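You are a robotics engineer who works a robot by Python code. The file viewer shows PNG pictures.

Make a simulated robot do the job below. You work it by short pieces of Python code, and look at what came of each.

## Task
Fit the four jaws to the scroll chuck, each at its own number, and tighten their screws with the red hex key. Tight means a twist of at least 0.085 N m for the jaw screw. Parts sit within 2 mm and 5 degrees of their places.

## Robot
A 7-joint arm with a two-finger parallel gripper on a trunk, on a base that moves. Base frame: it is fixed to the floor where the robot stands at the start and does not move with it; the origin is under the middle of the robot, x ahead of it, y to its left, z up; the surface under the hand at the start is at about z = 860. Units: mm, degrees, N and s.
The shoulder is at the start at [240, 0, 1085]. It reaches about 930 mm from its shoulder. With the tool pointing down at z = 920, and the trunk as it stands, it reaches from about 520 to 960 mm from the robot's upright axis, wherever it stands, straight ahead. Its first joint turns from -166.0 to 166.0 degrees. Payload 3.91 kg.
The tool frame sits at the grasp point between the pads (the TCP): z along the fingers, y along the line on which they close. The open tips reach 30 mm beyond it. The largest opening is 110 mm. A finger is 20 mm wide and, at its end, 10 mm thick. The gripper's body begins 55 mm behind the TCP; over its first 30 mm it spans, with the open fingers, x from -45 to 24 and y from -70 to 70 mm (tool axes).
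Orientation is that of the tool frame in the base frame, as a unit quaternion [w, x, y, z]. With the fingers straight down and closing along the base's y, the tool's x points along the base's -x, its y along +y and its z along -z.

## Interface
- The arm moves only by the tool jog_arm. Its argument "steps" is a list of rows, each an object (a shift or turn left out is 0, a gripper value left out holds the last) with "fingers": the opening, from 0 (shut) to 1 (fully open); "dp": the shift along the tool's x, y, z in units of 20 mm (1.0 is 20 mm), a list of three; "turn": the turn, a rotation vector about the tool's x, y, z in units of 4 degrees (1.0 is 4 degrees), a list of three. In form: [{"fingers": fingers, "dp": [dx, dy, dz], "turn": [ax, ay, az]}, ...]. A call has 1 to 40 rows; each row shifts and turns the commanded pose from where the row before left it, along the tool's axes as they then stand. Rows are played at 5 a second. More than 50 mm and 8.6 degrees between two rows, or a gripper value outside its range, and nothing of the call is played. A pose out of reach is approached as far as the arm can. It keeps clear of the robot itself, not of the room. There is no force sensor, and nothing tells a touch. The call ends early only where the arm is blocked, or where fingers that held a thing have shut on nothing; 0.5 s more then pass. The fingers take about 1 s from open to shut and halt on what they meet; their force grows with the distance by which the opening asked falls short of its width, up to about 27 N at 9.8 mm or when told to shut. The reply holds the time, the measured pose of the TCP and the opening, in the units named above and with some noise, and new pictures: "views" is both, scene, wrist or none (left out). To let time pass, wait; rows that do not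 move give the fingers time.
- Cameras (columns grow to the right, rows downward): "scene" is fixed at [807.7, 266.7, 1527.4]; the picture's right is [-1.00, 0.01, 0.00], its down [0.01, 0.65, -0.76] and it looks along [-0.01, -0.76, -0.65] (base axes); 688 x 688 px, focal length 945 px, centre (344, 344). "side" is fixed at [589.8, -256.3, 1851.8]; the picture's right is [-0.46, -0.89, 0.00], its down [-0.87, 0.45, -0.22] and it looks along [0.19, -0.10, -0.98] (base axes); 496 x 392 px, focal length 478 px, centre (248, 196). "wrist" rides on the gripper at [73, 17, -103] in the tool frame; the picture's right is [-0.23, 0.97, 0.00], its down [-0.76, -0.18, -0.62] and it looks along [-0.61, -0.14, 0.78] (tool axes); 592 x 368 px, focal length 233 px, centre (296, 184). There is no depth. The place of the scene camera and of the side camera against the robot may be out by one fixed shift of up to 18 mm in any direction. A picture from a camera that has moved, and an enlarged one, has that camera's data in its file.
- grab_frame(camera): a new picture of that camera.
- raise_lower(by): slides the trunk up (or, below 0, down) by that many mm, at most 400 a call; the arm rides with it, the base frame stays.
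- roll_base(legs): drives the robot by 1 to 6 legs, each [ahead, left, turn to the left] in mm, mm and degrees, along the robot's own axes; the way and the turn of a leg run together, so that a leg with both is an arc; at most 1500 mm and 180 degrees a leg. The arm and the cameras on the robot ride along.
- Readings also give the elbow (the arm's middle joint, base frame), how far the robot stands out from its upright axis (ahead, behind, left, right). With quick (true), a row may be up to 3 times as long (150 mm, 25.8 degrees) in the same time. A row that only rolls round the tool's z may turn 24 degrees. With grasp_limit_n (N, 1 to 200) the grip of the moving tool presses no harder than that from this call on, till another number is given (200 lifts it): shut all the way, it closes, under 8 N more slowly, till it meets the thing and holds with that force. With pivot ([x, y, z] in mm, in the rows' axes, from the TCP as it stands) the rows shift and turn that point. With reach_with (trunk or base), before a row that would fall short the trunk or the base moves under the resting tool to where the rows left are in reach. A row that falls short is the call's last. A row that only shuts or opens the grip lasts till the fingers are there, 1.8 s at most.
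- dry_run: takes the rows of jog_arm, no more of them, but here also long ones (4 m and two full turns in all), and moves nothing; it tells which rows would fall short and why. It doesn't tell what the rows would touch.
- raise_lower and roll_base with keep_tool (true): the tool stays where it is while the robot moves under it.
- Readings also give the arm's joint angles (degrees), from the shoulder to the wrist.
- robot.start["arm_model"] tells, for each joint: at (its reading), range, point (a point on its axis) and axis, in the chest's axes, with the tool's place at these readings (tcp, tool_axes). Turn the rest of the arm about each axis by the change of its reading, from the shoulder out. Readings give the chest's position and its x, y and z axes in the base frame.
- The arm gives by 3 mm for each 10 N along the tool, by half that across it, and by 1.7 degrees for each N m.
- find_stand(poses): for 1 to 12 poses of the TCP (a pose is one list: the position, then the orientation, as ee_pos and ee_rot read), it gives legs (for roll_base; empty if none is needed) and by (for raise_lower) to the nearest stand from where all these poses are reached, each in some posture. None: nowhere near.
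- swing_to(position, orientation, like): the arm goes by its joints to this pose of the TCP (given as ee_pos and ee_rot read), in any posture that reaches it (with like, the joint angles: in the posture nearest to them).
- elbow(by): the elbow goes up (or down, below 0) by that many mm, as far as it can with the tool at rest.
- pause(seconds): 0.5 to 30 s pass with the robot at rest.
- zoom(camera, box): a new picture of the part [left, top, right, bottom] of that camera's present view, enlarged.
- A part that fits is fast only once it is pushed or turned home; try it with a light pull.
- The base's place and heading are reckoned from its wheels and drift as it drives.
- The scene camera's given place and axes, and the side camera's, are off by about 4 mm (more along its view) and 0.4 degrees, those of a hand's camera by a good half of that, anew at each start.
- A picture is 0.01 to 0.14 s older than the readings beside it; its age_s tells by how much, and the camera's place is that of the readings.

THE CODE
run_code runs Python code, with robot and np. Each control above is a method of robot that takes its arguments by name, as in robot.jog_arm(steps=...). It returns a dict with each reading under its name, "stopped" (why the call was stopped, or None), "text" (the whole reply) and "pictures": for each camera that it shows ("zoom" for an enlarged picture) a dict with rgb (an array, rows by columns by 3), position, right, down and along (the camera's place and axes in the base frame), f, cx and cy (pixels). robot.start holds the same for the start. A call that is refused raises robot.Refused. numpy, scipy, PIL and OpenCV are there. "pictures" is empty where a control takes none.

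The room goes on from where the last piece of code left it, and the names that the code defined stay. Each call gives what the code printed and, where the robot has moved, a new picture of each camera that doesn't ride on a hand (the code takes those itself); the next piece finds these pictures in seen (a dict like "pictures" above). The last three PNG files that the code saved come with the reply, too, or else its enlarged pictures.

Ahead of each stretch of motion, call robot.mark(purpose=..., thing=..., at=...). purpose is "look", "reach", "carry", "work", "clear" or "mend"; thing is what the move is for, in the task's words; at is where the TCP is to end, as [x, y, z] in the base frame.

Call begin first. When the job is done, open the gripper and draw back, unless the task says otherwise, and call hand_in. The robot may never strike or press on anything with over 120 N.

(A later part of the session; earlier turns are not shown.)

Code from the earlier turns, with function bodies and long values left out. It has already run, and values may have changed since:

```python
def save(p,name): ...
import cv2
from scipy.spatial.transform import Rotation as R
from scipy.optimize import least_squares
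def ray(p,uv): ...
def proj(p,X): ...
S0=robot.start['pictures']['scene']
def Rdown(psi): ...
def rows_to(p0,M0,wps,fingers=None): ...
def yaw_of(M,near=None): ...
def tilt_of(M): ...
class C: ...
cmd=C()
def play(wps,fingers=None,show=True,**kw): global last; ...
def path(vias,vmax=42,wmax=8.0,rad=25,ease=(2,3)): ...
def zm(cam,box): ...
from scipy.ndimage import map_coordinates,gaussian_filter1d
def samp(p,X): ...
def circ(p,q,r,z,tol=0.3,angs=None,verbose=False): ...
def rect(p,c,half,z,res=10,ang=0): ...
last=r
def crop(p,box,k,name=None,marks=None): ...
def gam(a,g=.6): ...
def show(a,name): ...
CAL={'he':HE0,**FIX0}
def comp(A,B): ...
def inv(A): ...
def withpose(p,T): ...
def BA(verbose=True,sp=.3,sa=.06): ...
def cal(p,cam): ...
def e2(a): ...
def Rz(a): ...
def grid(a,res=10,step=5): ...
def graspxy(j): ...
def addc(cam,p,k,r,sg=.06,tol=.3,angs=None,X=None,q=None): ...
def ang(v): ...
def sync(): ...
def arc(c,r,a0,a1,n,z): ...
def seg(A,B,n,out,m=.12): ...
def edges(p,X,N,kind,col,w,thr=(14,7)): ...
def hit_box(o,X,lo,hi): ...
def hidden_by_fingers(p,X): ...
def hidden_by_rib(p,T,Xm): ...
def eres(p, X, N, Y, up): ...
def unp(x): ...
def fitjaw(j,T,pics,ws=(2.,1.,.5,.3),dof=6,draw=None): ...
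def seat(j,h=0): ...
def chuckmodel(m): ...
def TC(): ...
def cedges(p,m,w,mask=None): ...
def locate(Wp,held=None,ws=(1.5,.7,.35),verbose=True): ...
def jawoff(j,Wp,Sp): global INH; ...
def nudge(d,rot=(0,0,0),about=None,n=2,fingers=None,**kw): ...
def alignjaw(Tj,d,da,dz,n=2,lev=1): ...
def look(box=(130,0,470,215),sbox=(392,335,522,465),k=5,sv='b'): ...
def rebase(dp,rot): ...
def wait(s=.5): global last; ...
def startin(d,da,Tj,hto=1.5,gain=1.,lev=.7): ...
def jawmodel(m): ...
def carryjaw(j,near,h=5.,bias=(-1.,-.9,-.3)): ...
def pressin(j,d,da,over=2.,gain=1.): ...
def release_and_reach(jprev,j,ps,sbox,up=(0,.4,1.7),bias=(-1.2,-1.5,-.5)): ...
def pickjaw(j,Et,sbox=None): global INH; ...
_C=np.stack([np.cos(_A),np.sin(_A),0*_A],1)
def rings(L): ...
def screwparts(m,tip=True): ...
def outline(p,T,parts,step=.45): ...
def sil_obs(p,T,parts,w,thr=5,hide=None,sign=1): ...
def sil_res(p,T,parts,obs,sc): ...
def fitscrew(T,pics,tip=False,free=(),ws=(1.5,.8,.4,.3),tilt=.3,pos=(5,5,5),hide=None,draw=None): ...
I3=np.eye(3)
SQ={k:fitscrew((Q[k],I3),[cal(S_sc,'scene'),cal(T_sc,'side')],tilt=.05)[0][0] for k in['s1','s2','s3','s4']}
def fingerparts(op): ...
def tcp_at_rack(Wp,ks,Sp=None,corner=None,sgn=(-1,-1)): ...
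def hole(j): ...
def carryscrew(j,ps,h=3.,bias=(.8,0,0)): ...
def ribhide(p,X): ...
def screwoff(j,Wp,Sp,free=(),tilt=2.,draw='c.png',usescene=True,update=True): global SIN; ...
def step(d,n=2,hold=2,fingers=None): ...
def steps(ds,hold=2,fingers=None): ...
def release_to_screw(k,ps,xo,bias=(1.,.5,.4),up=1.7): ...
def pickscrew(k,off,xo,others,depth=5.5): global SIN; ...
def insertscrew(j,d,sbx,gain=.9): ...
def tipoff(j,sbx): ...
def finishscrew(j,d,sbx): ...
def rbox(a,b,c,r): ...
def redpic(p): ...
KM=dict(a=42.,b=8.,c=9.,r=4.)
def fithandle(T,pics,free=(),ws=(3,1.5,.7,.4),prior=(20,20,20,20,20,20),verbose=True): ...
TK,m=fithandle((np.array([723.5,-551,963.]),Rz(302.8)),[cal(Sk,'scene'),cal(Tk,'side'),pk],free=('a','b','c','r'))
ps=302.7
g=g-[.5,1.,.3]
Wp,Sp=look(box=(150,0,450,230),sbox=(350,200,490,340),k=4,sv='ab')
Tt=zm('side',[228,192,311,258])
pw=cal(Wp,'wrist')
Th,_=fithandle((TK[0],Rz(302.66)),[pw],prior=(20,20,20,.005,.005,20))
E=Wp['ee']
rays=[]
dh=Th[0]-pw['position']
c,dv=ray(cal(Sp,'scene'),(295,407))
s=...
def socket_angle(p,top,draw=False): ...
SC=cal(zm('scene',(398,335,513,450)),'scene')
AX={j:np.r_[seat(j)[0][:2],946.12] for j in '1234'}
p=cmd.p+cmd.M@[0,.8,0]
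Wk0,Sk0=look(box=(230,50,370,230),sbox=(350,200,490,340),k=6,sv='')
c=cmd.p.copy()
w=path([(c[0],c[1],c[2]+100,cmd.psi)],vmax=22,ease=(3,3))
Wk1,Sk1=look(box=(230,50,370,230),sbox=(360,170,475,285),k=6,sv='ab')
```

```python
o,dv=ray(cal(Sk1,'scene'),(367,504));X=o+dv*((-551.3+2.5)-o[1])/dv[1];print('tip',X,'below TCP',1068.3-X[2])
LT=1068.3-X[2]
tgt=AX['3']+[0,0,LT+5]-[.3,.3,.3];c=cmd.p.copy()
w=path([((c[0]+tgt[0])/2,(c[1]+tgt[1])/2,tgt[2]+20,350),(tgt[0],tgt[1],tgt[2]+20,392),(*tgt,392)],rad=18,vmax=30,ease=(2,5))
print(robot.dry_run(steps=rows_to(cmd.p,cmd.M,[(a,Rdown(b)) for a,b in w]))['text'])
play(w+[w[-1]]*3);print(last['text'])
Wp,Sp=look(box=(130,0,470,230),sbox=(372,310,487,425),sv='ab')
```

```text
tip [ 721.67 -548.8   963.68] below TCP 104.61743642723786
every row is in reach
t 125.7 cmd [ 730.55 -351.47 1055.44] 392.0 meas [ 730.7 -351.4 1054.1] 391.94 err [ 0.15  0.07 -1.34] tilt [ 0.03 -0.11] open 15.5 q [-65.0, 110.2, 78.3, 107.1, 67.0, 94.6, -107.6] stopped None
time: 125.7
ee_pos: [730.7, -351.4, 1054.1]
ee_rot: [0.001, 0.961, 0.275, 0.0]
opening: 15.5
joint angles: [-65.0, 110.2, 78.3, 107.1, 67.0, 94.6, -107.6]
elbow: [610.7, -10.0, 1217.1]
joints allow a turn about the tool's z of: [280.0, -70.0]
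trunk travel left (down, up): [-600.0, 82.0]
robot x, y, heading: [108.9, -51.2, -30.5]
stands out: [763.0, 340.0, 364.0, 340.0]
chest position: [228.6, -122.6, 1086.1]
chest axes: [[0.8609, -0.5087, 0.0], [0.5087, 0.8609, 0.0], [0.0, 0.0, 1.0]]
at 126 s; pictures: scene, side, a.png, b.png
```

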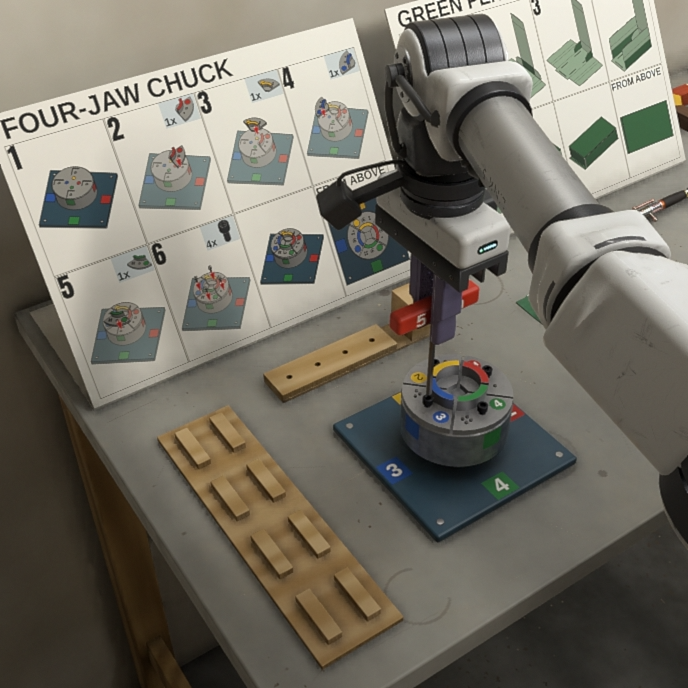

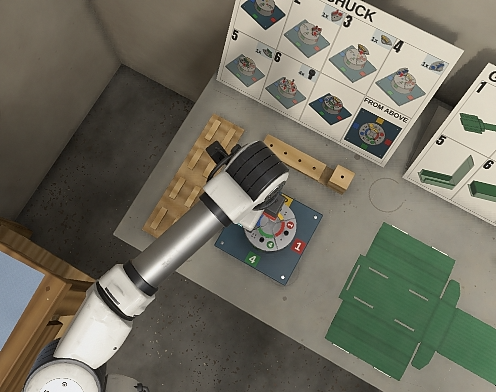

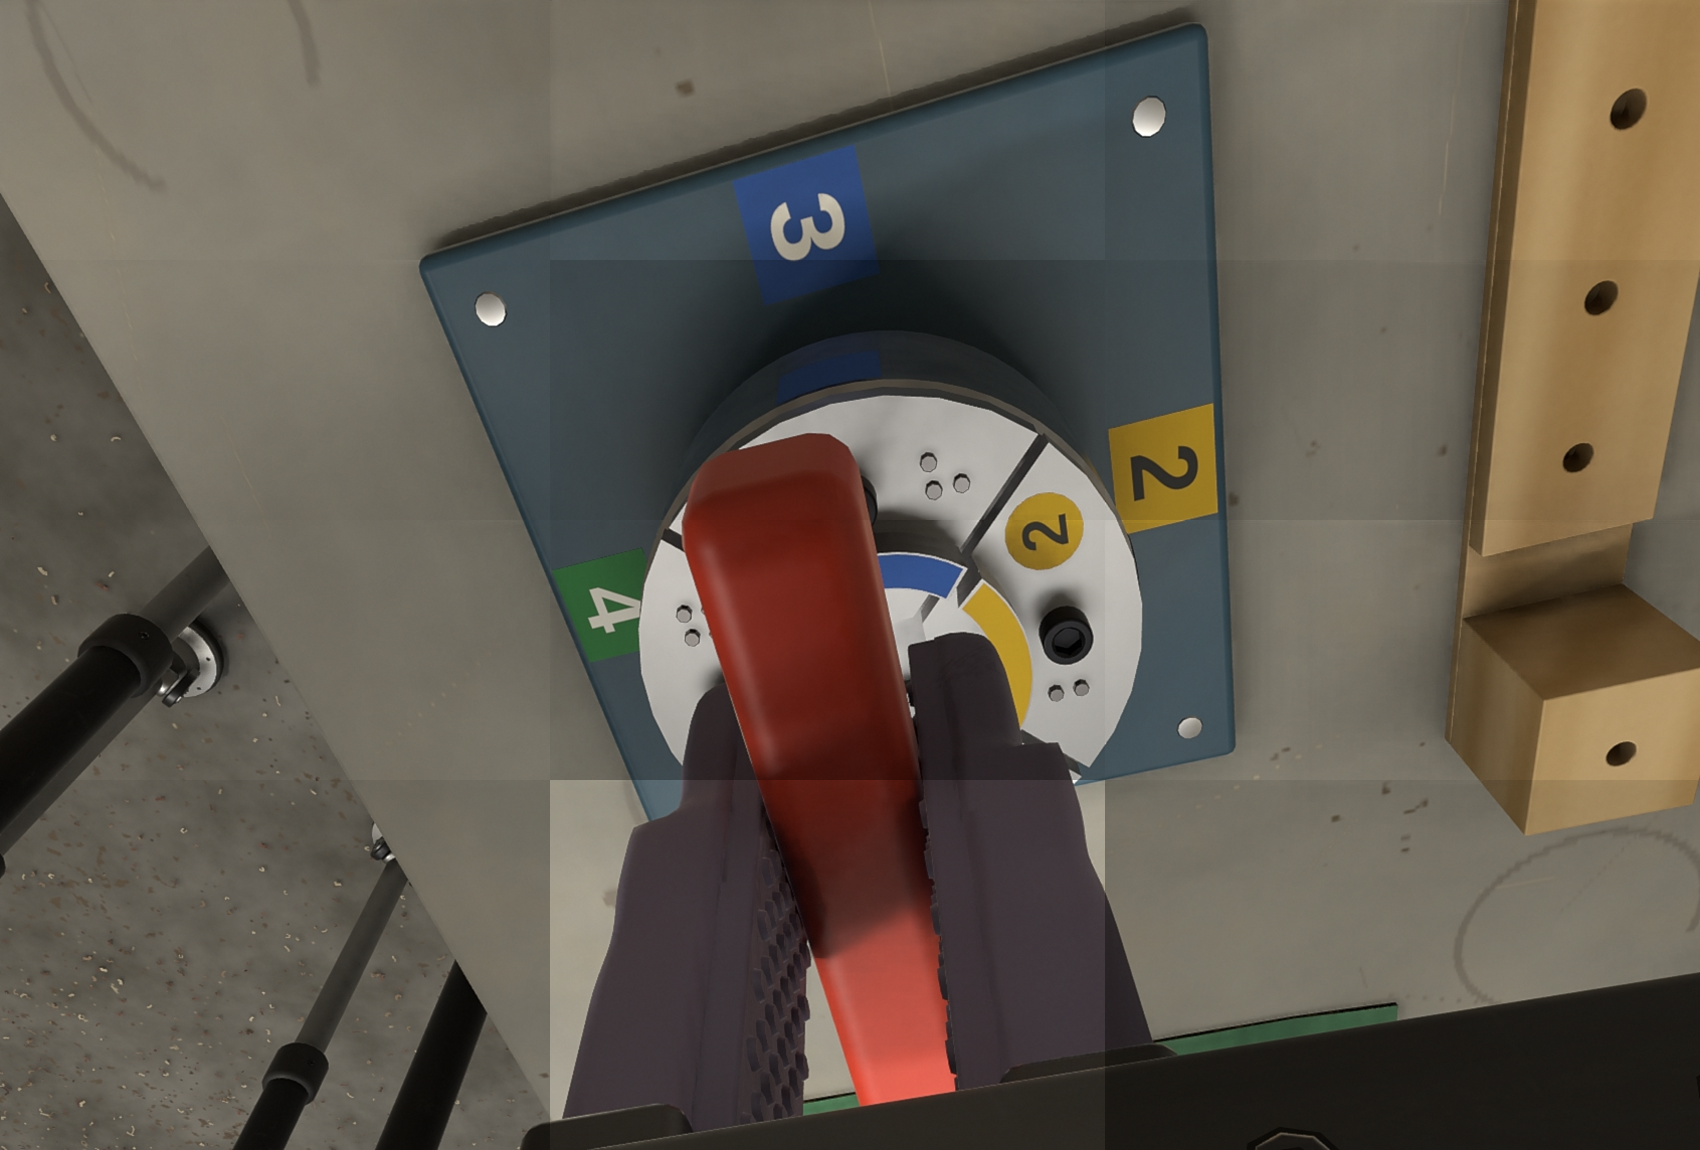

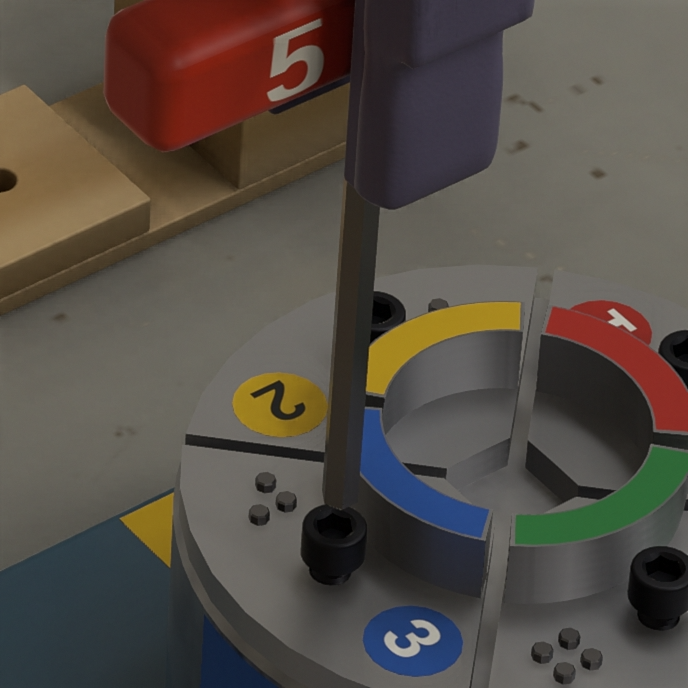

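```python
KIN=np.array([0,0,LT]);KC=np.array([0,0,5.75])
_hbf=hidden_by_fingers
def hidden_key(p,X):
    h=_hbf(p,X)
    if 'ee' in p and p.get('maskkey',True):
        E=p['ee'];o=E[1].T@(p['position']-E[0]);Y=(X-E[0])@E[1];h|=hit_box(o,Y,(-43,-8.6,-4),(43,8.6,15.5))|hit_box(o,Y,(-30,-70,-120),(24,70,-55))
    return h
hidden_by_fingers=hidden_key
def hexring(r,z,a0=0): return np.array([[r*np.cos(a),r*np.sin(a),z] for a in np.radians(np.arange(0,360,60)+a0)])
def keydraw(p,E,tip,top,name=None,k=620,half=9):
    c=proj(p,top+[0,0,2]);sc=p['f']/((top-p['position'])@p['along']);b=np.r_[c-half*sc,0,0].round().astype(int);b[2:]=b[:2]+int(2*half*sc);kk=k/(b[2]-b[0])
    a=gam(crop(p,tuple(b),kk),.5);a0=a.copy()
    for z in(0,-2,-4,-6,-8,-10):
        for u in proj(p,E[0]+(tip+hexring(2.887,z))@E[1].T): cv2.circle(a,tuple(((u-b[:2])*kk).astype(int).tolist()),2 if z==0 else 1,(0,255,0),-1)
    for u in proj(p,top+_C[::4]*4.83-[0,0,.35]): cv2.circle(a,tuple(((u-b[:2])*kk).astype(int).tolist()),1,(255,255,0),-1)
    a=np.hstack([a0,a])
    if name: show(a,name)
    return a
pl=locate(Wp);E=pl['ee'];print(E[0],E[0]-cmd.p,tilt_of(E[1]),yaw_of(E[1],cmd.psi),'tip',E[0]+E[1]@KIN-AX['3'])
keydraw(cal(Sp,'scene'),E,KIN,AX['3'],'a.png');
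```

```text
locate: n 193 mad 0.028 true-read [ 0.11  0.36  0.85  0.16 -0.   -0.18]
[ 730.81 -351.04 1054.95] [ 0.27  0.44 -0.49] [0.03 0.05] 391.7541702202848 tip [0.03 0.22 4.21]
at 126 s; pictures: a.png
```

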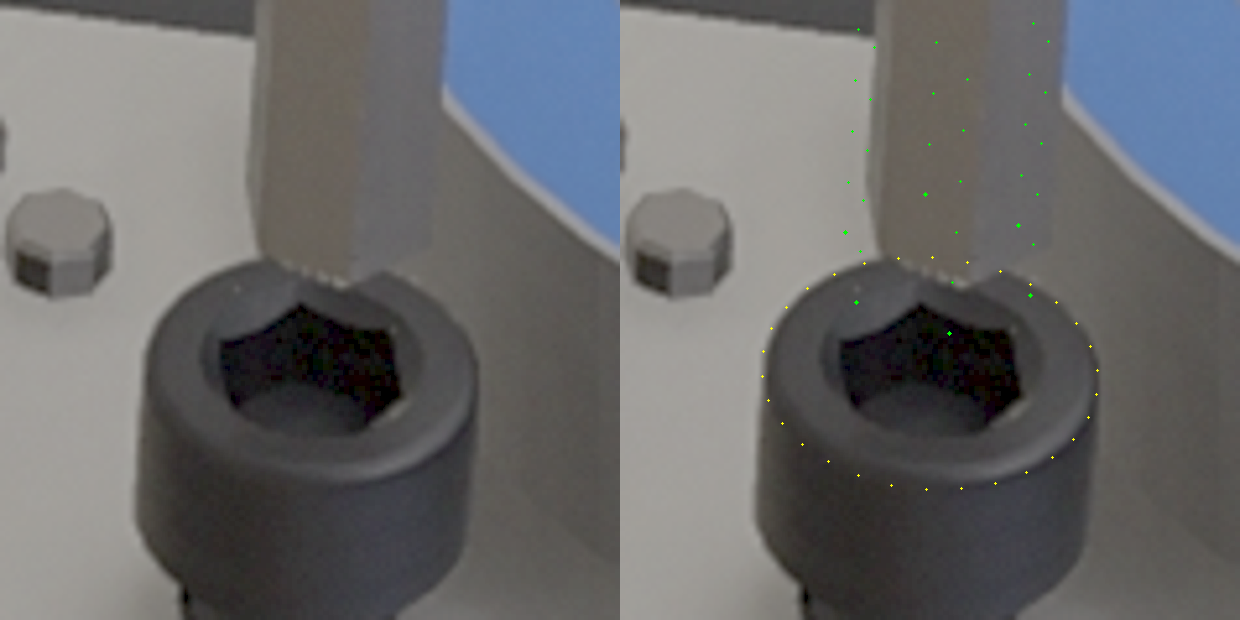

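```python
def shaft_lateral(p,E,zs=np.arange(45,101,1.),w=1.3):
    """sideways offset (mm, picture right) of the seen shaft from the model, at each depth along the tool"""
    out=[]
    for z in zs:
        c=E[0]+E[1]@(KC+(KIN-KC)*(z-KC[2])/(KIN[2]-KC[2]));v=c-p['position'];l=np.cross(v,[0,0,1.]);l/=np.linalg.norm(l);l*=np.sign(l@p['right'])
        hw=(hexring(2.887,0)@E[1].T@l).max();t=np.linspace(-w,w,105);g=[]
        for s in(-1,1): g.append(np.linalg.norm(gaussian_filter1d(samp(p,c+np.outer(t+s*hw,l)),4,axis=0,order=1),axis=1)*12)
        if _hbf({**p,'ee':E},np.array([c+l*3.5,c-l*3.5])).any(): continue
        out.append((z,t[g[0].argmax()],t[g[1].argmax()],g[0].max(),g[1].max()))
    o=np.array(out);Z_=np.r_[o[:,0],o[:,0]]-KIN[2];Y=np.r_[o[:,1],o[:,2]];S=np.r_[-np.ones(len(o)),np.ones(len(o))];k=np.r_[o[:,3],o[:,4]]>8
    s=least_squares(lambda x:np.r_[(x[0]+x[1]*Z_/100+x[2]*S-Y)[k],x[2]*.3],[np.median(Y[k]),0,0],loss='cauchy',f_scale=.06)
    return s.x,int(k.sum()),float(np.median(abs(s.fun))),l
KIN=np.array([0,0,103.5])
print(shaft_lateral(cal(Sp,'scene'),E))
def handle_in_tool(Wq,verbose=True,prior=(20,20,.02,20,20,20)):
    p=withpose(Wq,CAL['he']);p['ee']=(np.zeros(3),I3);p['maskkey']=False;p.pop('ee')
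    T,_=fithandle((KC.copy(),I3),[p],prior=prior,verbose=False,ws=(3,1.5,.7,.4));rv=R.from_matrix(T[1]).as_rotvec(degrees=True)
    if verbose: print(' handle in tool',T[0],'rot',rv)
    return T[0],rv
KM0=dict(KM)
p=withpose(Wk1,CAL['he']);p.pop('ee');T,m=fithandle((KC.copy(),I3),[p],prior=(.01,20,.01,.01,.01,20),free=('a','b','r'));KM.update(m)
for Wq in(Wk0,Wk1,Wp): handle_in_tool(Wq)
```

```text
(array([ 0.48, -0.1 ,  0.01]), 103, 0.019282953666840907, array([-0.99,  0.13,  0.  ]))
 handle [-0.    0.03  5.75] yaw 0.02 tilt [-0. -0.] {'a': 41.53, 'b': 8.04, 'r': 4.11} n [286] mad 0.025
 handle in tool [ 1.04 -1.48 11.5 ] rot [ 3.65 14.1   2.61]
 handle in tool [ 1.03 -1.48 11.57] rot [ 3.86 14.22  2.52]
 handle in tool [ 1.2  -1.48 11.22] rot [ 4.23 14.67  2.59]
at 126 s; pictures: none, as the robot has not moved
```

```python
KIN=np.array([-.62,0,103.5]);KC=np.array([-.72,0,5.75])
def handle_in_tool(Wq,yaw0=0):
    p=withpose(Wq,CAL['he']);p.pop('ee')
    T,_=fithandle((np.array([0,0,5.75]),Rz(yaw0)),[p],prior=(20,2,.005,.005,.005,20),verbose=False,ws=(3,1.5,.7,.4));return np.r_[T[0][:2],yaw_of(T[1])]
KB={}
for j in '1234':
    u=proj(cal(S0,'scene'),AX[j]).round().astype(int);KB[j]=(u[0]-57,u[1]-88,u[0]+58,u[1]+27)
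TOP={j:AX[j].copy() for j in '1234'}
def keyoff(j,draw='a.png',yaw0=0):
    Wp,Sp=look(box=(150,0,450,230),sbox=KB[j],sv='x');E=locate(Wp,verbose=False,ws=(2,1,.6,.35))['ee'];ps=cal(Sp,'scene')
    x,n,mad,l=shaft_lateral(ps,E);d=E[0]+E[1]@KIN-TOP[j];h=handle_in_tool(Wp,yaw0)
    print(' tip',d,'seen aside',x[:2],'n',n,'yaw',round(yaw_of(E[1],cmd.psi),2),'tilt',tilt_of(E[1]),'true-cmd',E[0]-cmd.p,'handle x,y,yaw',h,'open',last['opening'])
    if draw: keydraw(ps,E,KIN,TOP[j],draw,k=460)
    K.E,K.ps,K.Wp,K.h=E,ps,Wp,h
    return d+(l*x[0] if n>30 and mad<.1 else 0)
K=C()
robot.mark(purpose='work',thing='jaw screw',at=[float(AX['3'][0]),float(AX['3'][1]),1046])
steps([(.3,.05,-2.6),(.3,.05,-4.6)])
d=keyoff('3');print(d)
```

```text
t 126.6 cmd [ 730.85 -351.42 1050.84] 392.0 meas [ 730.4 -352.9 1049.8] 391.94 err [-0.45 -1.48 -1.04] tilt [ 0.03 -0.11] open 15.5 q [-64.8, 110.0, 78.8, 107.3, 67.5, 94.2, -107.8] stopped None
 tip [-0.46 -1.06  0.46] seen aside [-0.05 -0.02] n 100 yaw 391.74 tilt [0.03 0.06] true-cmd [ 0.01 -0.6  -0.76] handle x,y,yaw [-0.05 -0.01  0.05] open 15.5
[-0.41 -1.07  0.46]
at 127 s; pictures: scene, side, a.png
```

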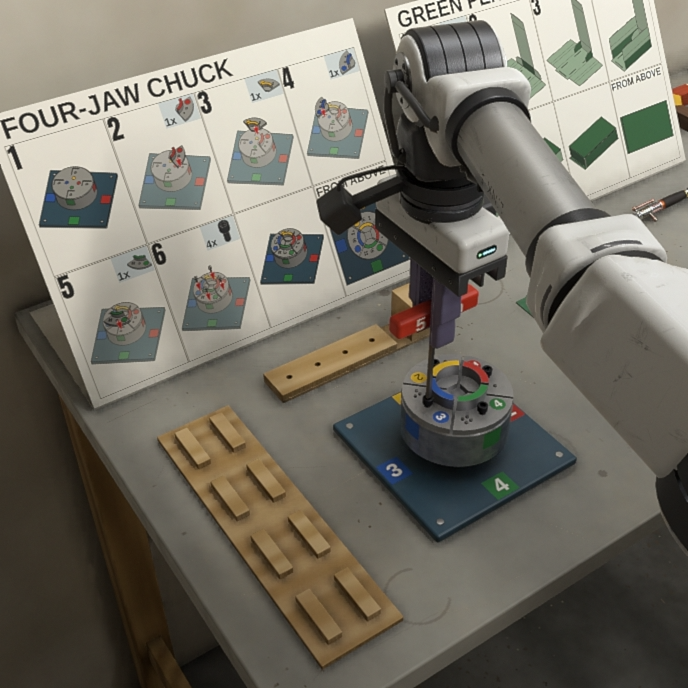

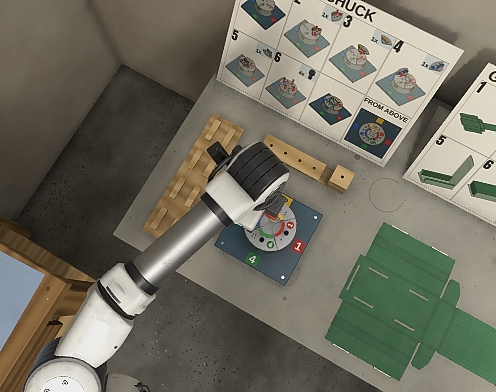

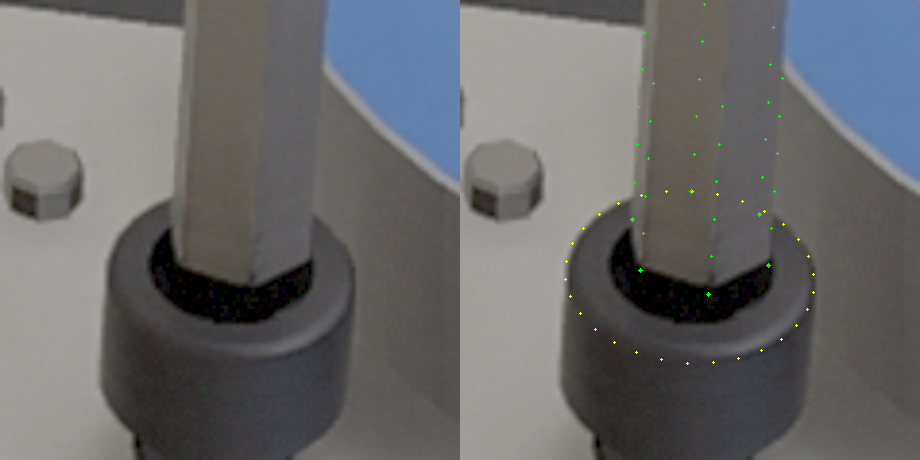

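```python
steps([(.33,.8,0),(.33,.8,-.8),(.33,.8,-2.4)])
d=keyoff('3');print(d)
```

```text
t 127.7 cmd [ 731.18 -350.62 1048.44] 392.0 meas [ 731.5 -351.5 1049. ] 391.94 err [ 0.32 -0.88  0.56] tilt [-0.11 -0.03] open 15.5 q [-64.9, 109.8, 78.9, 107.3, 67.5, 94.2, -107.6] stopped None
 tip [ 0.16  0.06 -0.9 ] seen aside [0.03 0.01] n 100 yaw 391.74 tilt [-0.1   0.07] true-cmd [ 0.53 -0.3   0.28] handle x,y,yaw [-0.03 -0.01  0.04] open 15.5
[ 0.13  0.06 -0.9 ]
at 128 s; pictures: scene, side, a.png
```

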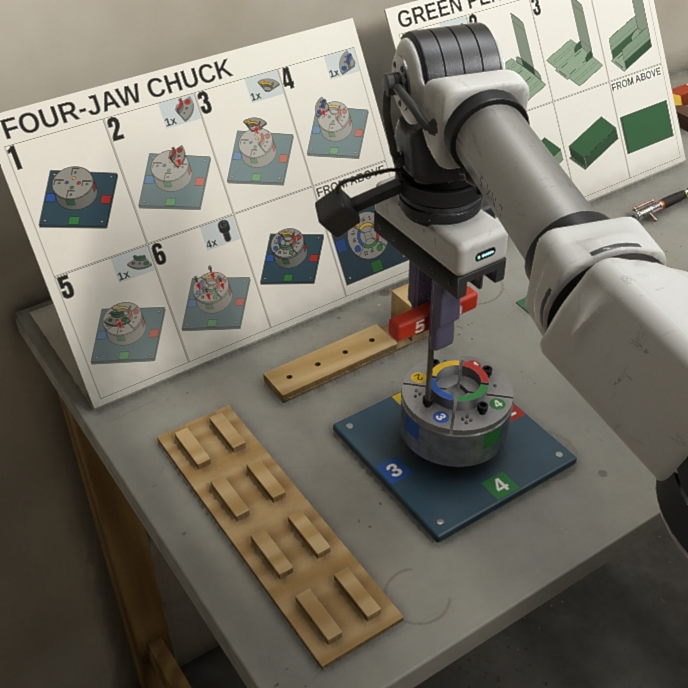

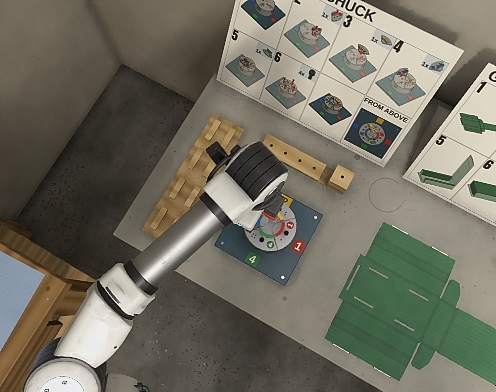

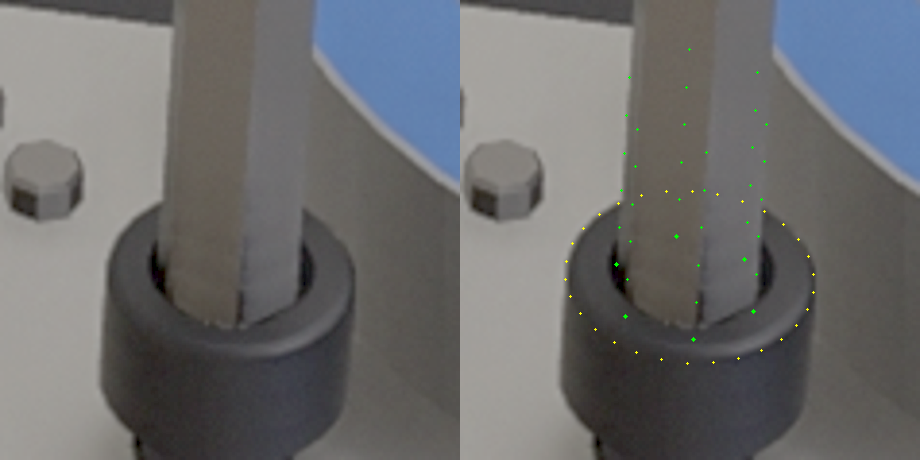

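```python
steps([(-.05,0,-1.6),(-.05,0,-3.4)])
d=keyoff('3');print(d)
```

```text
t 128.6 cmd [ 731.13 -350.62 1045.04] 392.0 meas [ 731.2 -350.3 1044.8] 391.94 err [ 0.07  0.32 -0.24] tilt [ 0.03 -0.11] open 15.5 q [-65.0, 109.7, 79.1, 107.6, 67.8, 93.8, -107.7] stopped None
 tip [ 0.11  0.09 -3.4 ] seen aside [ 0.02 -0.01] n 97 yaw 391.76 tilt [0.06 0.05] true-cmd [ 0.25 -0.21  1.19] handle x,y,yaw [-0.01 -0.01  0.03] open 15.5
[ 0.1  0.1 -3.4]
at 129 s; pictures: scene, side, a.png
```

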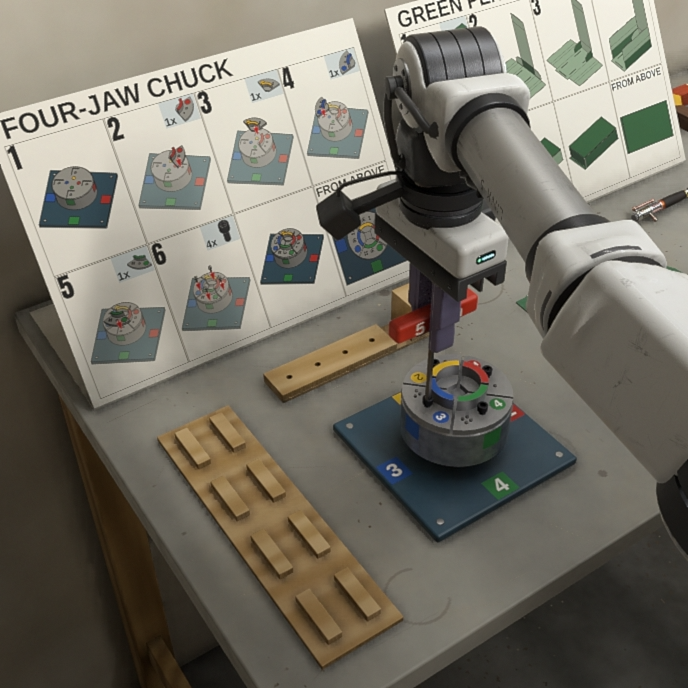

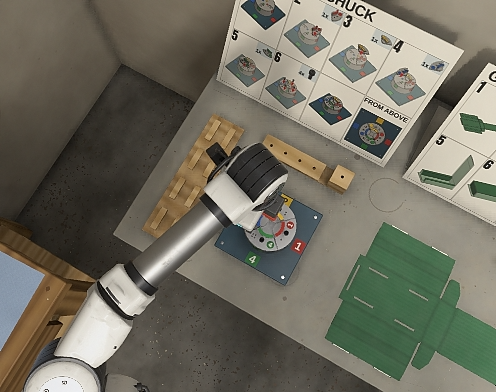

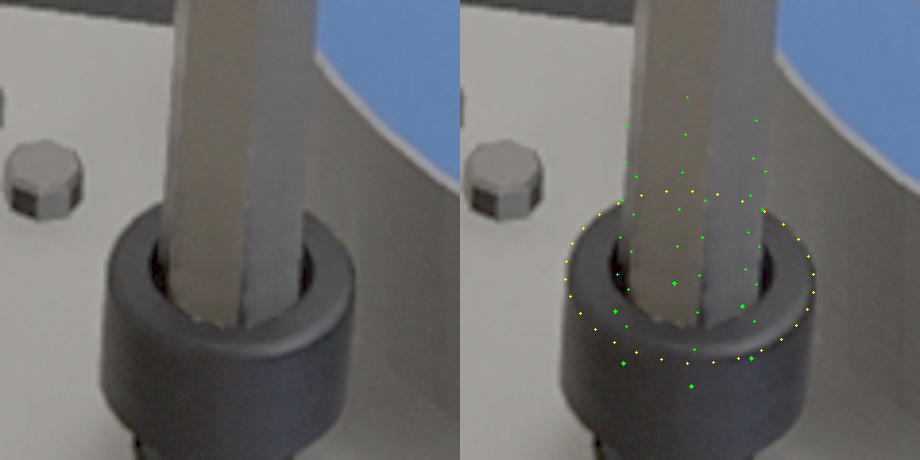

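```python
def prof(total,wmax,e=(1,2)):
    n=1
    while True:
        k=np.arange(n);v=np.minimum(1,np.minimum((k+1)/(e[0]+1),(n-k)/(e[1]+1)))
        if v.sum()*wmax>=abs(total):return np.cumsum(v)/v.sum()
        n+=1
def turnpts(p0,ps0,dpsi,dz,wmax=20,dxy=(0,0),e=(1,2)):
    ax=p0+Rdown(ps0)@[KIN[0],KIN[1],0]
    return [(ax-Rdown(ps0+dpsi*t)@[KIN[0],KIN[1],0]+np.array([dxy[0],dxy[1],dz])*t,ps0+dpsi*t) for t in prof(dpsi,wmax,e)]
def playfast(w,**kw):
    try: return play(w,**kw)
    except robot.Refused as e:
        print('refused:',str(e)[:200]);return play(w,quick=True,**kw)
def turn(dpsi,dz,wmax=20,hold=1,**kw):
    w=turnpts(cmd.p,cmd.psi,dpsi,dz,wmax);return playfast(w+[w[-1]]*hold,**kw)
def headz(j,z0=None,w0=1.2):
    p=dict(K.ps);p.pop('ee',None);t=TOP[j].copy()
    if z0 is not None: t[2]=z0
    def hide(p,X):
        v=t-p['position'];l=np.cross(v,[0,0,1.]);l/=np.linalg.norm(l)
        return ribhide(p,X+[0,0,.3*0])&(X[:,2]>936.6)|((abs((X-t)@l)<3.2)&(X[:,2]>t[2]-2))|((X[:,2]<t[2]-4)&(t[2]<943.6))
    T,_=fitscrew((t,I3),[p],pos=(.002,.002,5),tilt=.005,hide=hide,ws=(w0,.6,.35,.3));TOP[j][2]=T[0][2];return T[0][2]
headz('3')
turn(-120,-.6,wmax=15)
d=keyoff('3',draw=None);z=headz('3');keydraw(K.ps,K.E,KIN,TOP['3'],'a.png',k=460);print(d,z)
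```

```text
screw top [ 730.85 -351.17  946.15] tilt [ 0. -0.] {} n [50] mad 0.014
t 131.0 cmd [ 730.62 -351.57 1044.44] 272.0 meas [ 730.6 -352.5 1046.8] 271.94 err [-0.02 -0.93  2.36] tilt [-0.01  0.32] open 15.5 q [-62.9, 102.7, 74.3, 107.5, 72.9, 101.0, 9.6] stopped None
 tip [ 0.12 -0.09 -3.76] seen aside [0.17 0.08] n 102 yaw 271.99 tilt [-0.09  0.14] true-cmd [ 0.53 -0.57  1.44] handle x,y,yaw [-0.    0.03 -0.02] open 15.5
 screw top [ 730.85 -351.17  945.82] tilt [ 0. -0.] {} n [52] mad 0.032
[-0.05 -0.07 -3.76] 945.816987257833
at 131 s; pictures: scene, side, a.png
```

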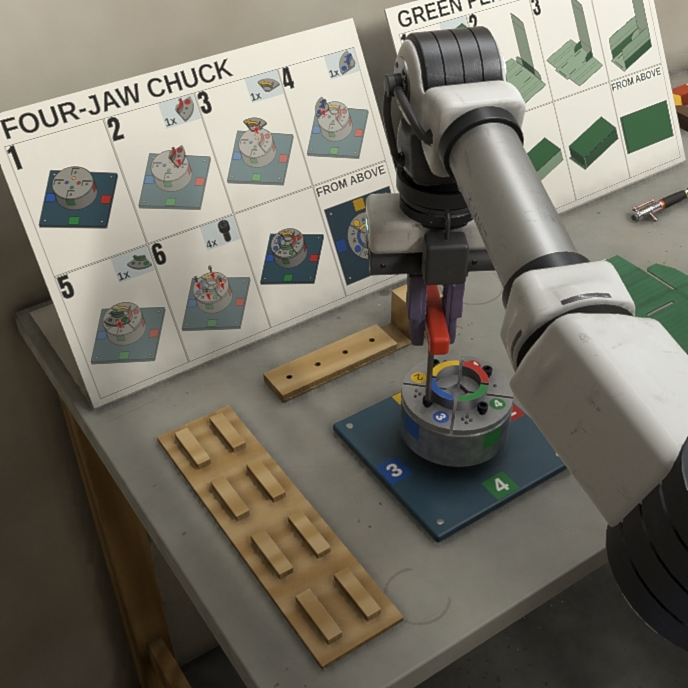

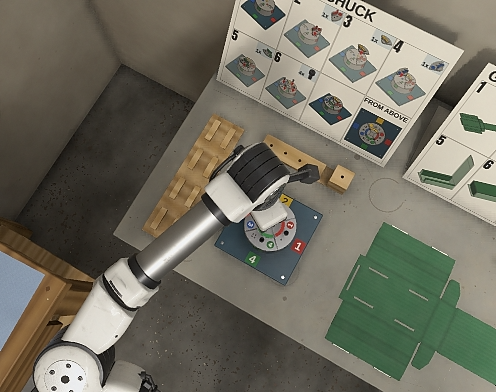

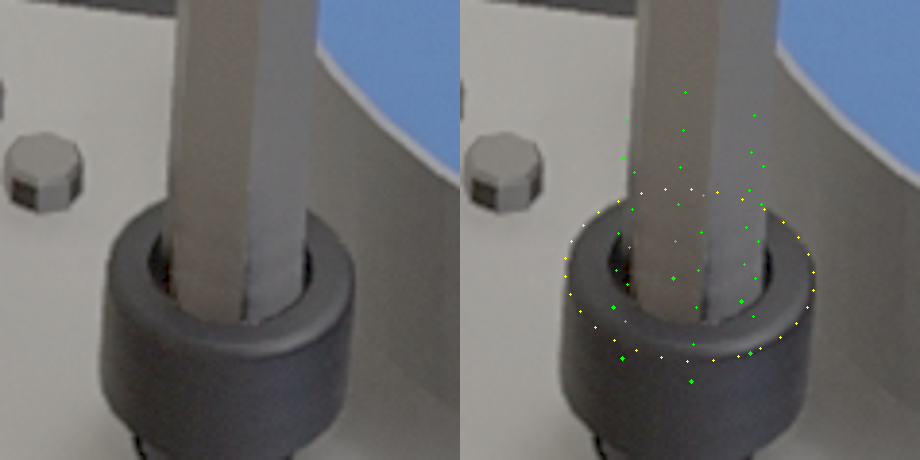

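```python
PITCH=1.0;TURNED={'3':120,'1':0,'2':0,'4':0}
def stroke(j,deg,**kw):
    turn(-deg,-deg/360*PITCH,wmax=20,hold=1,**kw);TURNED[j]+=deg
def check(j,draw='a.png',yaw0=0):
    zp=max(AX[j][2]+.03-TURNED[j]/360*PITCH,942.6);TOP[j][2]=zp;d=keyoff(j,draw=None,yaw0=yaw0);z=headz(j,zp,.6)
    if draw: keydraw(K.ps,K.E,KIN,TOP[j],draw,k=460)
    tipz=d[2]+zp;print(' screw',j,'turned',TURNED[j],'head',round(z,2),'expected',round(zp,2),'by key',round(tipz+3.43,2));K.tipz=tipz;return d
def rewind(j,deg=301,hover=.9):
    pre=(K.E[0]-cmd.p)[2]-K.free[2];up=pre+3.4+3.;p=cmd.p.copy();ps=cmd.psi
    w=[(p+[0,0,up*.45],ps+.5),(p+[0,0,up],ps+.5)];w+=turnpts(w[-1][0],ps+.5,deg-.5,0,wmax=23.5,e=(1,1));q,ps=w[-1]
    w+=[(q-[0,0,3.-hover],ps)]*3;playfast(w);return keyoff(j)
K.free=np.array([.3,-.3,-.2])
stroke('3',140);check('3',None)
d=rewind('3');print(d)
```

```text
t 133.1 cmd [ 730.19 -350.49 1044.05] 132.0 meas [ 730.1 -351.9 1045.8] 131.84 err [-0.09 -1.41  1.75] tilt [0.26 0.01] open 15.5 q [-62.8, 101.4, 73.3, 107.9, 73.8, 102.0, 149.1] stopped None
 tip [-0.29 -0.16 -3.48] seen aside [-0.23 -0.23] n 103 yaw 132.01 tilt [0.04 0.19] true-cmd [-0.12 -0.73  1.4 ] handle x,y,yaw [-0.01  0.03 -0.05] open 15.5
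 screw top [ 730.85 -351.17  945.42] tilt [ 0. -0.] {} n [52] mad 0.014
 screw 3 turned 260 head 945.42 expected 945.43 by key 945.38
t 136.9 cmd [ 730.79 -350.35 1049.95] 433.0 meas [ 730.9 -351.  1048.5] 433.01 err [ 0.11 -0.65 -1.45] tilt [0.02 0.16] open 15.5 q [-64.9, 110.0, 78.8, 107.4, 67.7, 94.2, -149.0] stopped None
 tip [ 0.19 -0.18  0.26] seen aside [-0.18 -0.16] n 109 yaw 432.95 tilt [0.18 0.32] true-cmd [ 0.12 -0.99 -0.77] handle x,y,yaw [-0.04  0.01 -0.04] open 15.5
[ 0.37 -0.21  0.26]
at 137 s; pictures: scene, side, a.png
```

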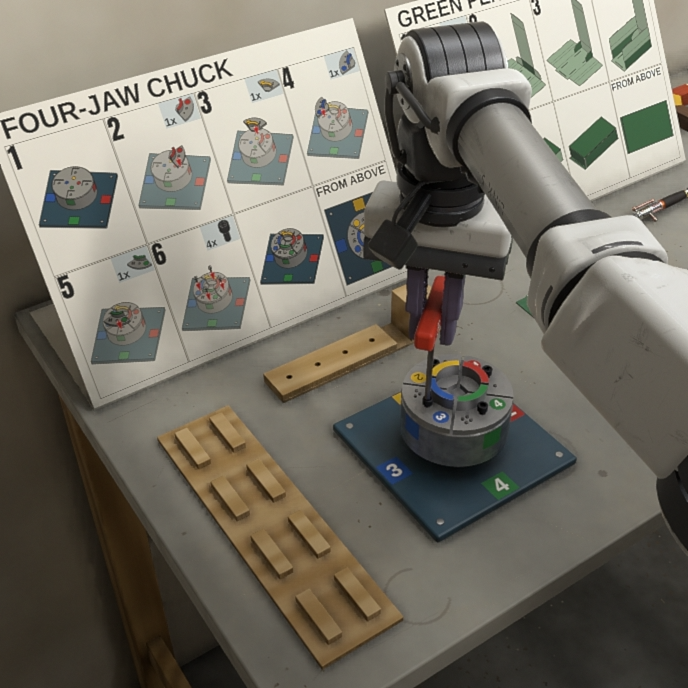

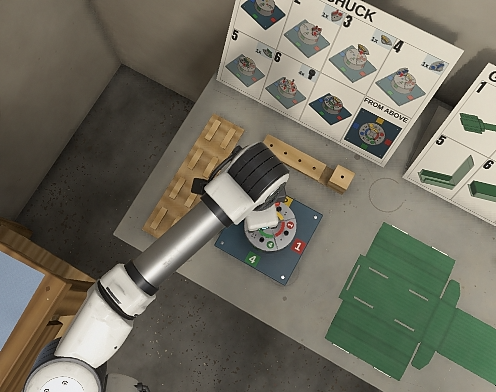

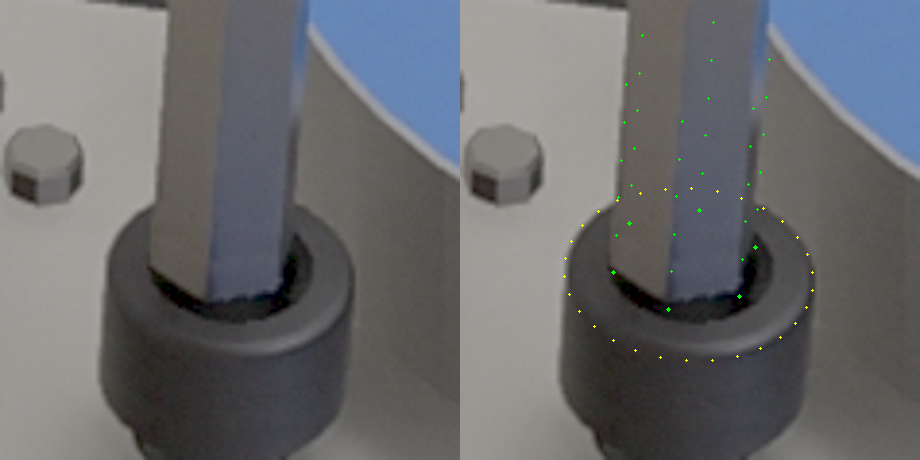

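```python
KIN=np.array([-.76,.18,103.5]);KC=np.array([-.72,0.02,5.75])
def keyin(j,d,gain=.7,pre=1.7,draw=None):
    a=-d*gain;dz=-(d[2]+3.4+pre)
    steps([(a[0],a[1],-max(d[2]-.2,0)),(a[0],a[1],-d[2]-1.5),(a[0],a[1],dz)],hold=2)
    d=keyoff(j,draw);print(' depth',-d[2]);return d
d=keyin('3',K.E[0]+K.E[1]@KIN-TOP['3'],draw='a.png')
if d[2]<-3:
    stroke('3',301);TURNED['3']-=1;check('3',None);d=rewind('3');print(d)
```

```text
t 138.0 cmd [ 730.56 -350.1  1044.6 ] 433.0 meas [ 731.2 -350.3 1043.7] 433.01 err [ 0.64 -0.2  -0.9 ] tilt [-0.18 -0.14] open 15.5 q [-65.1, 109.6, 79.2, 107.6, 67.8, 93.8, -148.8] stopped None
 tip [ 0.02 -0.05 -3.47] seen aside [0.03 0.04] n 108 yaw 432.87 tilt [-0.09  0.07] true-cmd [ 0.53 -0.47  0.85] handle x,y,yaw [-0.03  0.01 -0.05] open 15.5
 depth 3.473332572136087
t 141.8 cmd [ 729.87 -350.43 1043.76] 132.0 meas [ 729.3 -351.  1044.4] 131.99 err [-0.57 -0.57  0.64] tilt [0.05 0.1 ] open 15.5 q [-63.5, 103.5, 75.0, 108.0, 72.4, 99.7, 149.6] stopped None
 tip [-0.42 -0.09 -3.5 ] seen aside [-0.37 -0.37] n 103 yaw 132.08 tilt [-0.03  0.26] true-cmd [-0.02 -0.85  0.83] handle x,y,yaw [-0.01  0.02 -0.1 ] open 15.5
 screw top [ 730.85 -351.17  944.52] tilt [0. 0.] {} n [61] mad 0.039
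 screw 3 turned 560 head 944.52 expected 944.59 by key 944.52
t 145.6 cmd [ 730.56 -350.09 1049.09] 433.0 meas [ 730.5 -352.  1048.9] 433.26 err [-0.06 -1.91 -0.19] tilt [-0.11  0.34] open 15.5 q [-65.3, 113.3, 81.1, 107.3, 65.2, 91.3, -147.8] stopped None
 tip [-0.01 -0.64  0.83] seen aside [-0.3  -0.17] n 109 yaw 433.09 tilt [0.08 0.45] true-cmd [ 0.18 -1.75 -0.24] handle x,y,yaw [-0.04 -0.01 -0.07] open 15.5
[ 0.29 -0.68  0.83]
at 146 s; pictures: scene, side, a.png
```

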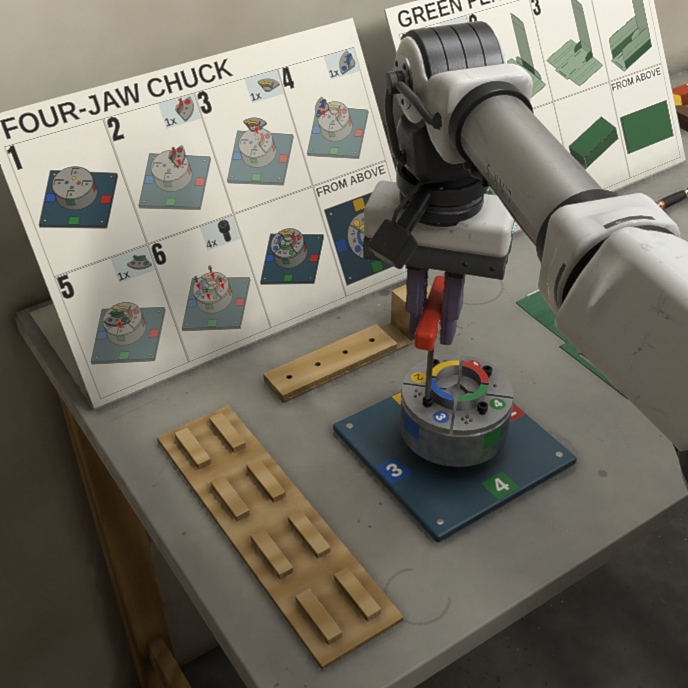

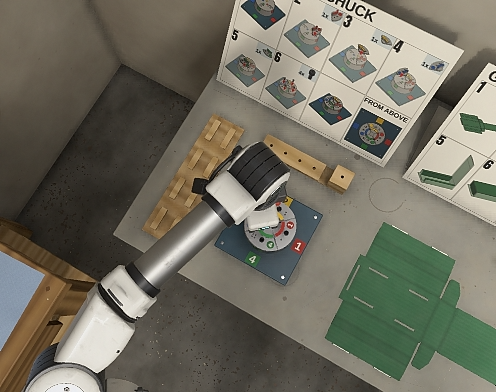

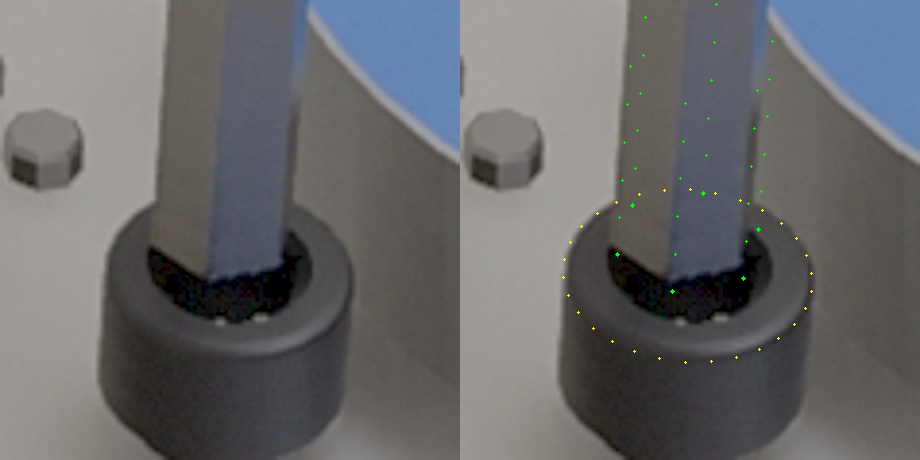

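```python
PITCH=1.055
def cycle(j,d,deg=301):
    d=keyin(j,d)
    if d[2]>-3: print('NOT SEATED');keydraw(K.ps,K.E,KIN,TOP[j],'a.png',k=460);return d,False
    stroke(j,deg);TURNED[j]-=1;check(j,None);return rewind(j),True
d,ok=cycle('3',d);print(d)
```

```text
t 146.7 cmd [ 730.36 -349.61 1043.16] 433.0 meas [ 730.  -350.  1043.7] 433.17 err [-0.36 -0.39  0.54] tilt [-0.04  0.25] open 15.5 q [-65.5, 113.0, 81.4, 107.7, 65.6, 90.9, -147.8] stopped None
 tip [-0.18  0.28 -3.45] seen aside [-0.22 -0.17] n 108 yaw 433.01 tilt [0.1  0.42] true-cmd [ 0.17 -1.25  1.41] handle x,y,yaw [-0.03 -0.   -0.07] open 15.5
 depth 3.4469001077803796
t 150.5 cmd [ 729.67 -349.95 1042.28] 132.0 meas [ 730.  -351.  1044.2] 132.1 err [ 0.33 -1.05  1.92] tilt [ 0.1  -0.05] open 15.5 q [-63.3, 102.4, 74.4, 108.1, 73.2, 100.6, 149.3] stopped None
 tip [-0.24  0.08 -3.37] seen aside [-0.22 -0.1 ] n 103 yaw 132.2 tilt [-0.01  0.21] true-cmd [ 0.32 -1.08  1.48] handle x,y,yaw [-0.02  0.01 -0.12] open 15.5
 screw top [ 730.8  -351.17  943.78] tilt [-0.  0.] {} n [61] mad 0.014
 screw 3 turned 860 head 943.78 expected 943.63 by key 943.69
t 154.3 cmd [ 730.36 -349.61 1048.26] 433.0 meas [ 730.5 -352.3 1046.4] 433.17 err [ 0.14 -2.69 -1.86] tilt [0.02 0.16] open 15.5 q [-65.3, 112.0, 80.4, 107.6, 66.3, 92.2, -148.4] stopped None
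 tip [-0.16 -0.17 -0.68] seen aside [-0.03  0.06] n 109 yaw 433.07 tilt [0.15 0.39] true-cmd [ 0.1  -1.65 -1.65] handle x,y,yaw [-0.04 -0.   -0.09] open 15.5
[-0.13 -0.17 -0.68]
at 154 s; pictures: scene, side, a.png
```

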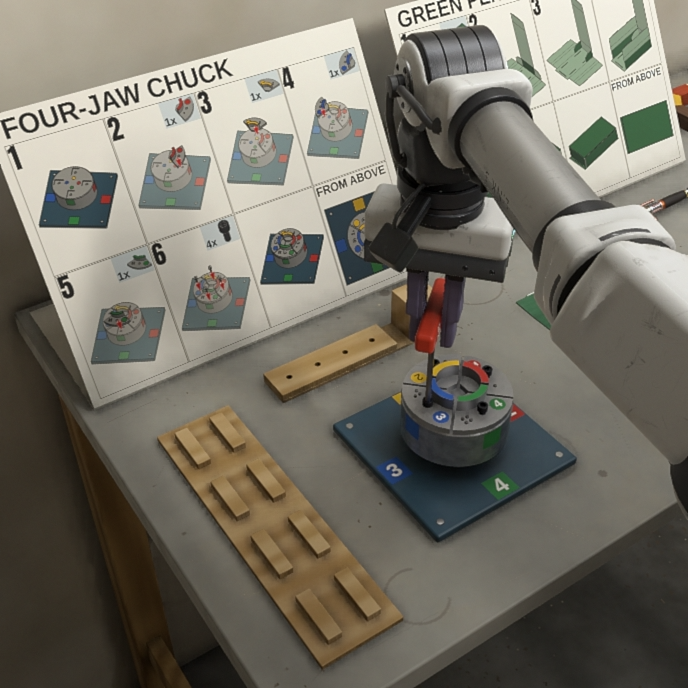

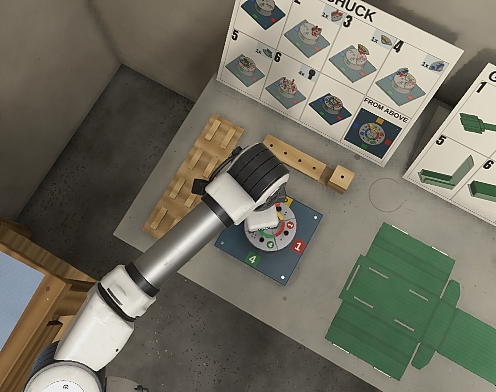

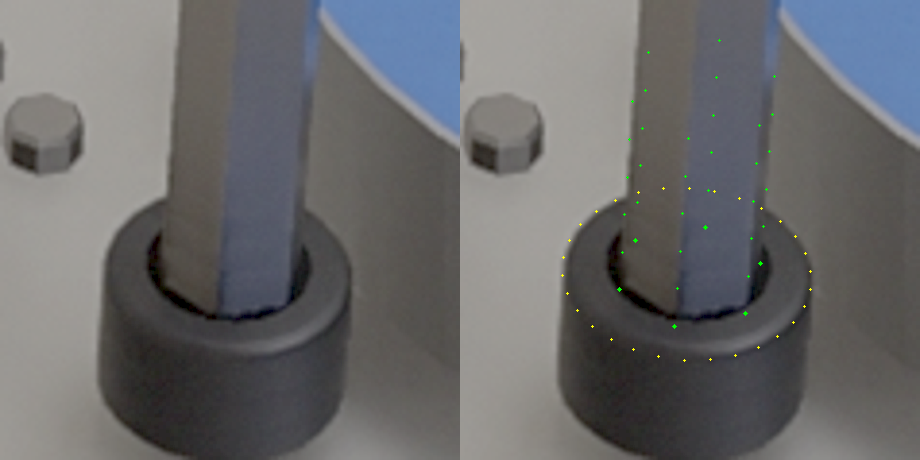

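```python
PITCH=1.0;K.free=np.array([.2,-1,-.7])
d=keyin('3',d,gain=.5,pre=1.9)
assert d[2]<-3
stroke('3',301);TURNED['3']-=1;check('3',None);d=rewind('3',241);print(d)
```

```text
t 155.4 cmd [ 730.43 -349.52 1043.64] 433.0 meas [ 730.8 -350.9 1044.2] 433.01 err [ 0.37 -1.38  0.56] tilt [-0.3   0.21] open 15.5 q [-65.1, 111.7, 80.8, 107.6, 66.4, 92.1, -148.2] stopped None
 tip [ 0.04  0.14 -3.57] seen aside [0.03 0.14] n 108 yaw 432.95 tilt [-0.03  0.46] true-cmd [ 0.56 -1.57  0.09] handle x,y,yaw [-0.04 -0.   -0.1 ] open 15.5
 depth 3.565468482351207
t 159.3 cmd [ 729.74 -349.85 1042.8 ] 132.0 meas [ 731.1 -351.7 1042. ] 131.95 err [ 1.36 -1.85 -0.8 ] tilt [-0.07  0.41] open 15.5 q [-62.7, 101.2, 73.8, 107.9, 74.0, 102.0, 148.9] stopped None
 tip [-0.03  0.42 -3.52] seen aside [-0.05 -0.04] n 104 yaw 131.96 tilt [-0.13  0.59] true-cmd [ 0.67 -1.52  0.11] handle x,y,yaw [-0.03  0.02 -0.17] open 15.5
 screw top [ 730.85 -351.17  943.04] tilt [ 0. -0.] {} n [27] mad 0.027
 screw 3 turned 1160 head 943.04 expected 942.93 by key 942.84
t 162.8 cmd [ 731.08 -349.95 1047.91] 373.0 meas [ 730.4 -351.5 1046.3] 372.97 err [-0.68 -1.55 -1.61] tilt [0. 0.] open 15.5 q [-64.7, 109.1, 78.5, 107.6, 68.4, 94.8, -89.3] stopped None
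 tip [-0.41 -0.62  0.05] seen aside [0.27 0.45] n 103 yaw 372.87 tilt [0.22 0.12] true-cmd [-0.34 -1.73 -1.31] handle x,y,yaw [-0.03 -0.01 -0.12] open 15.5
[-0.67 -0.59  0.05]
at 163 s; pictures: scene, side, a.png
```

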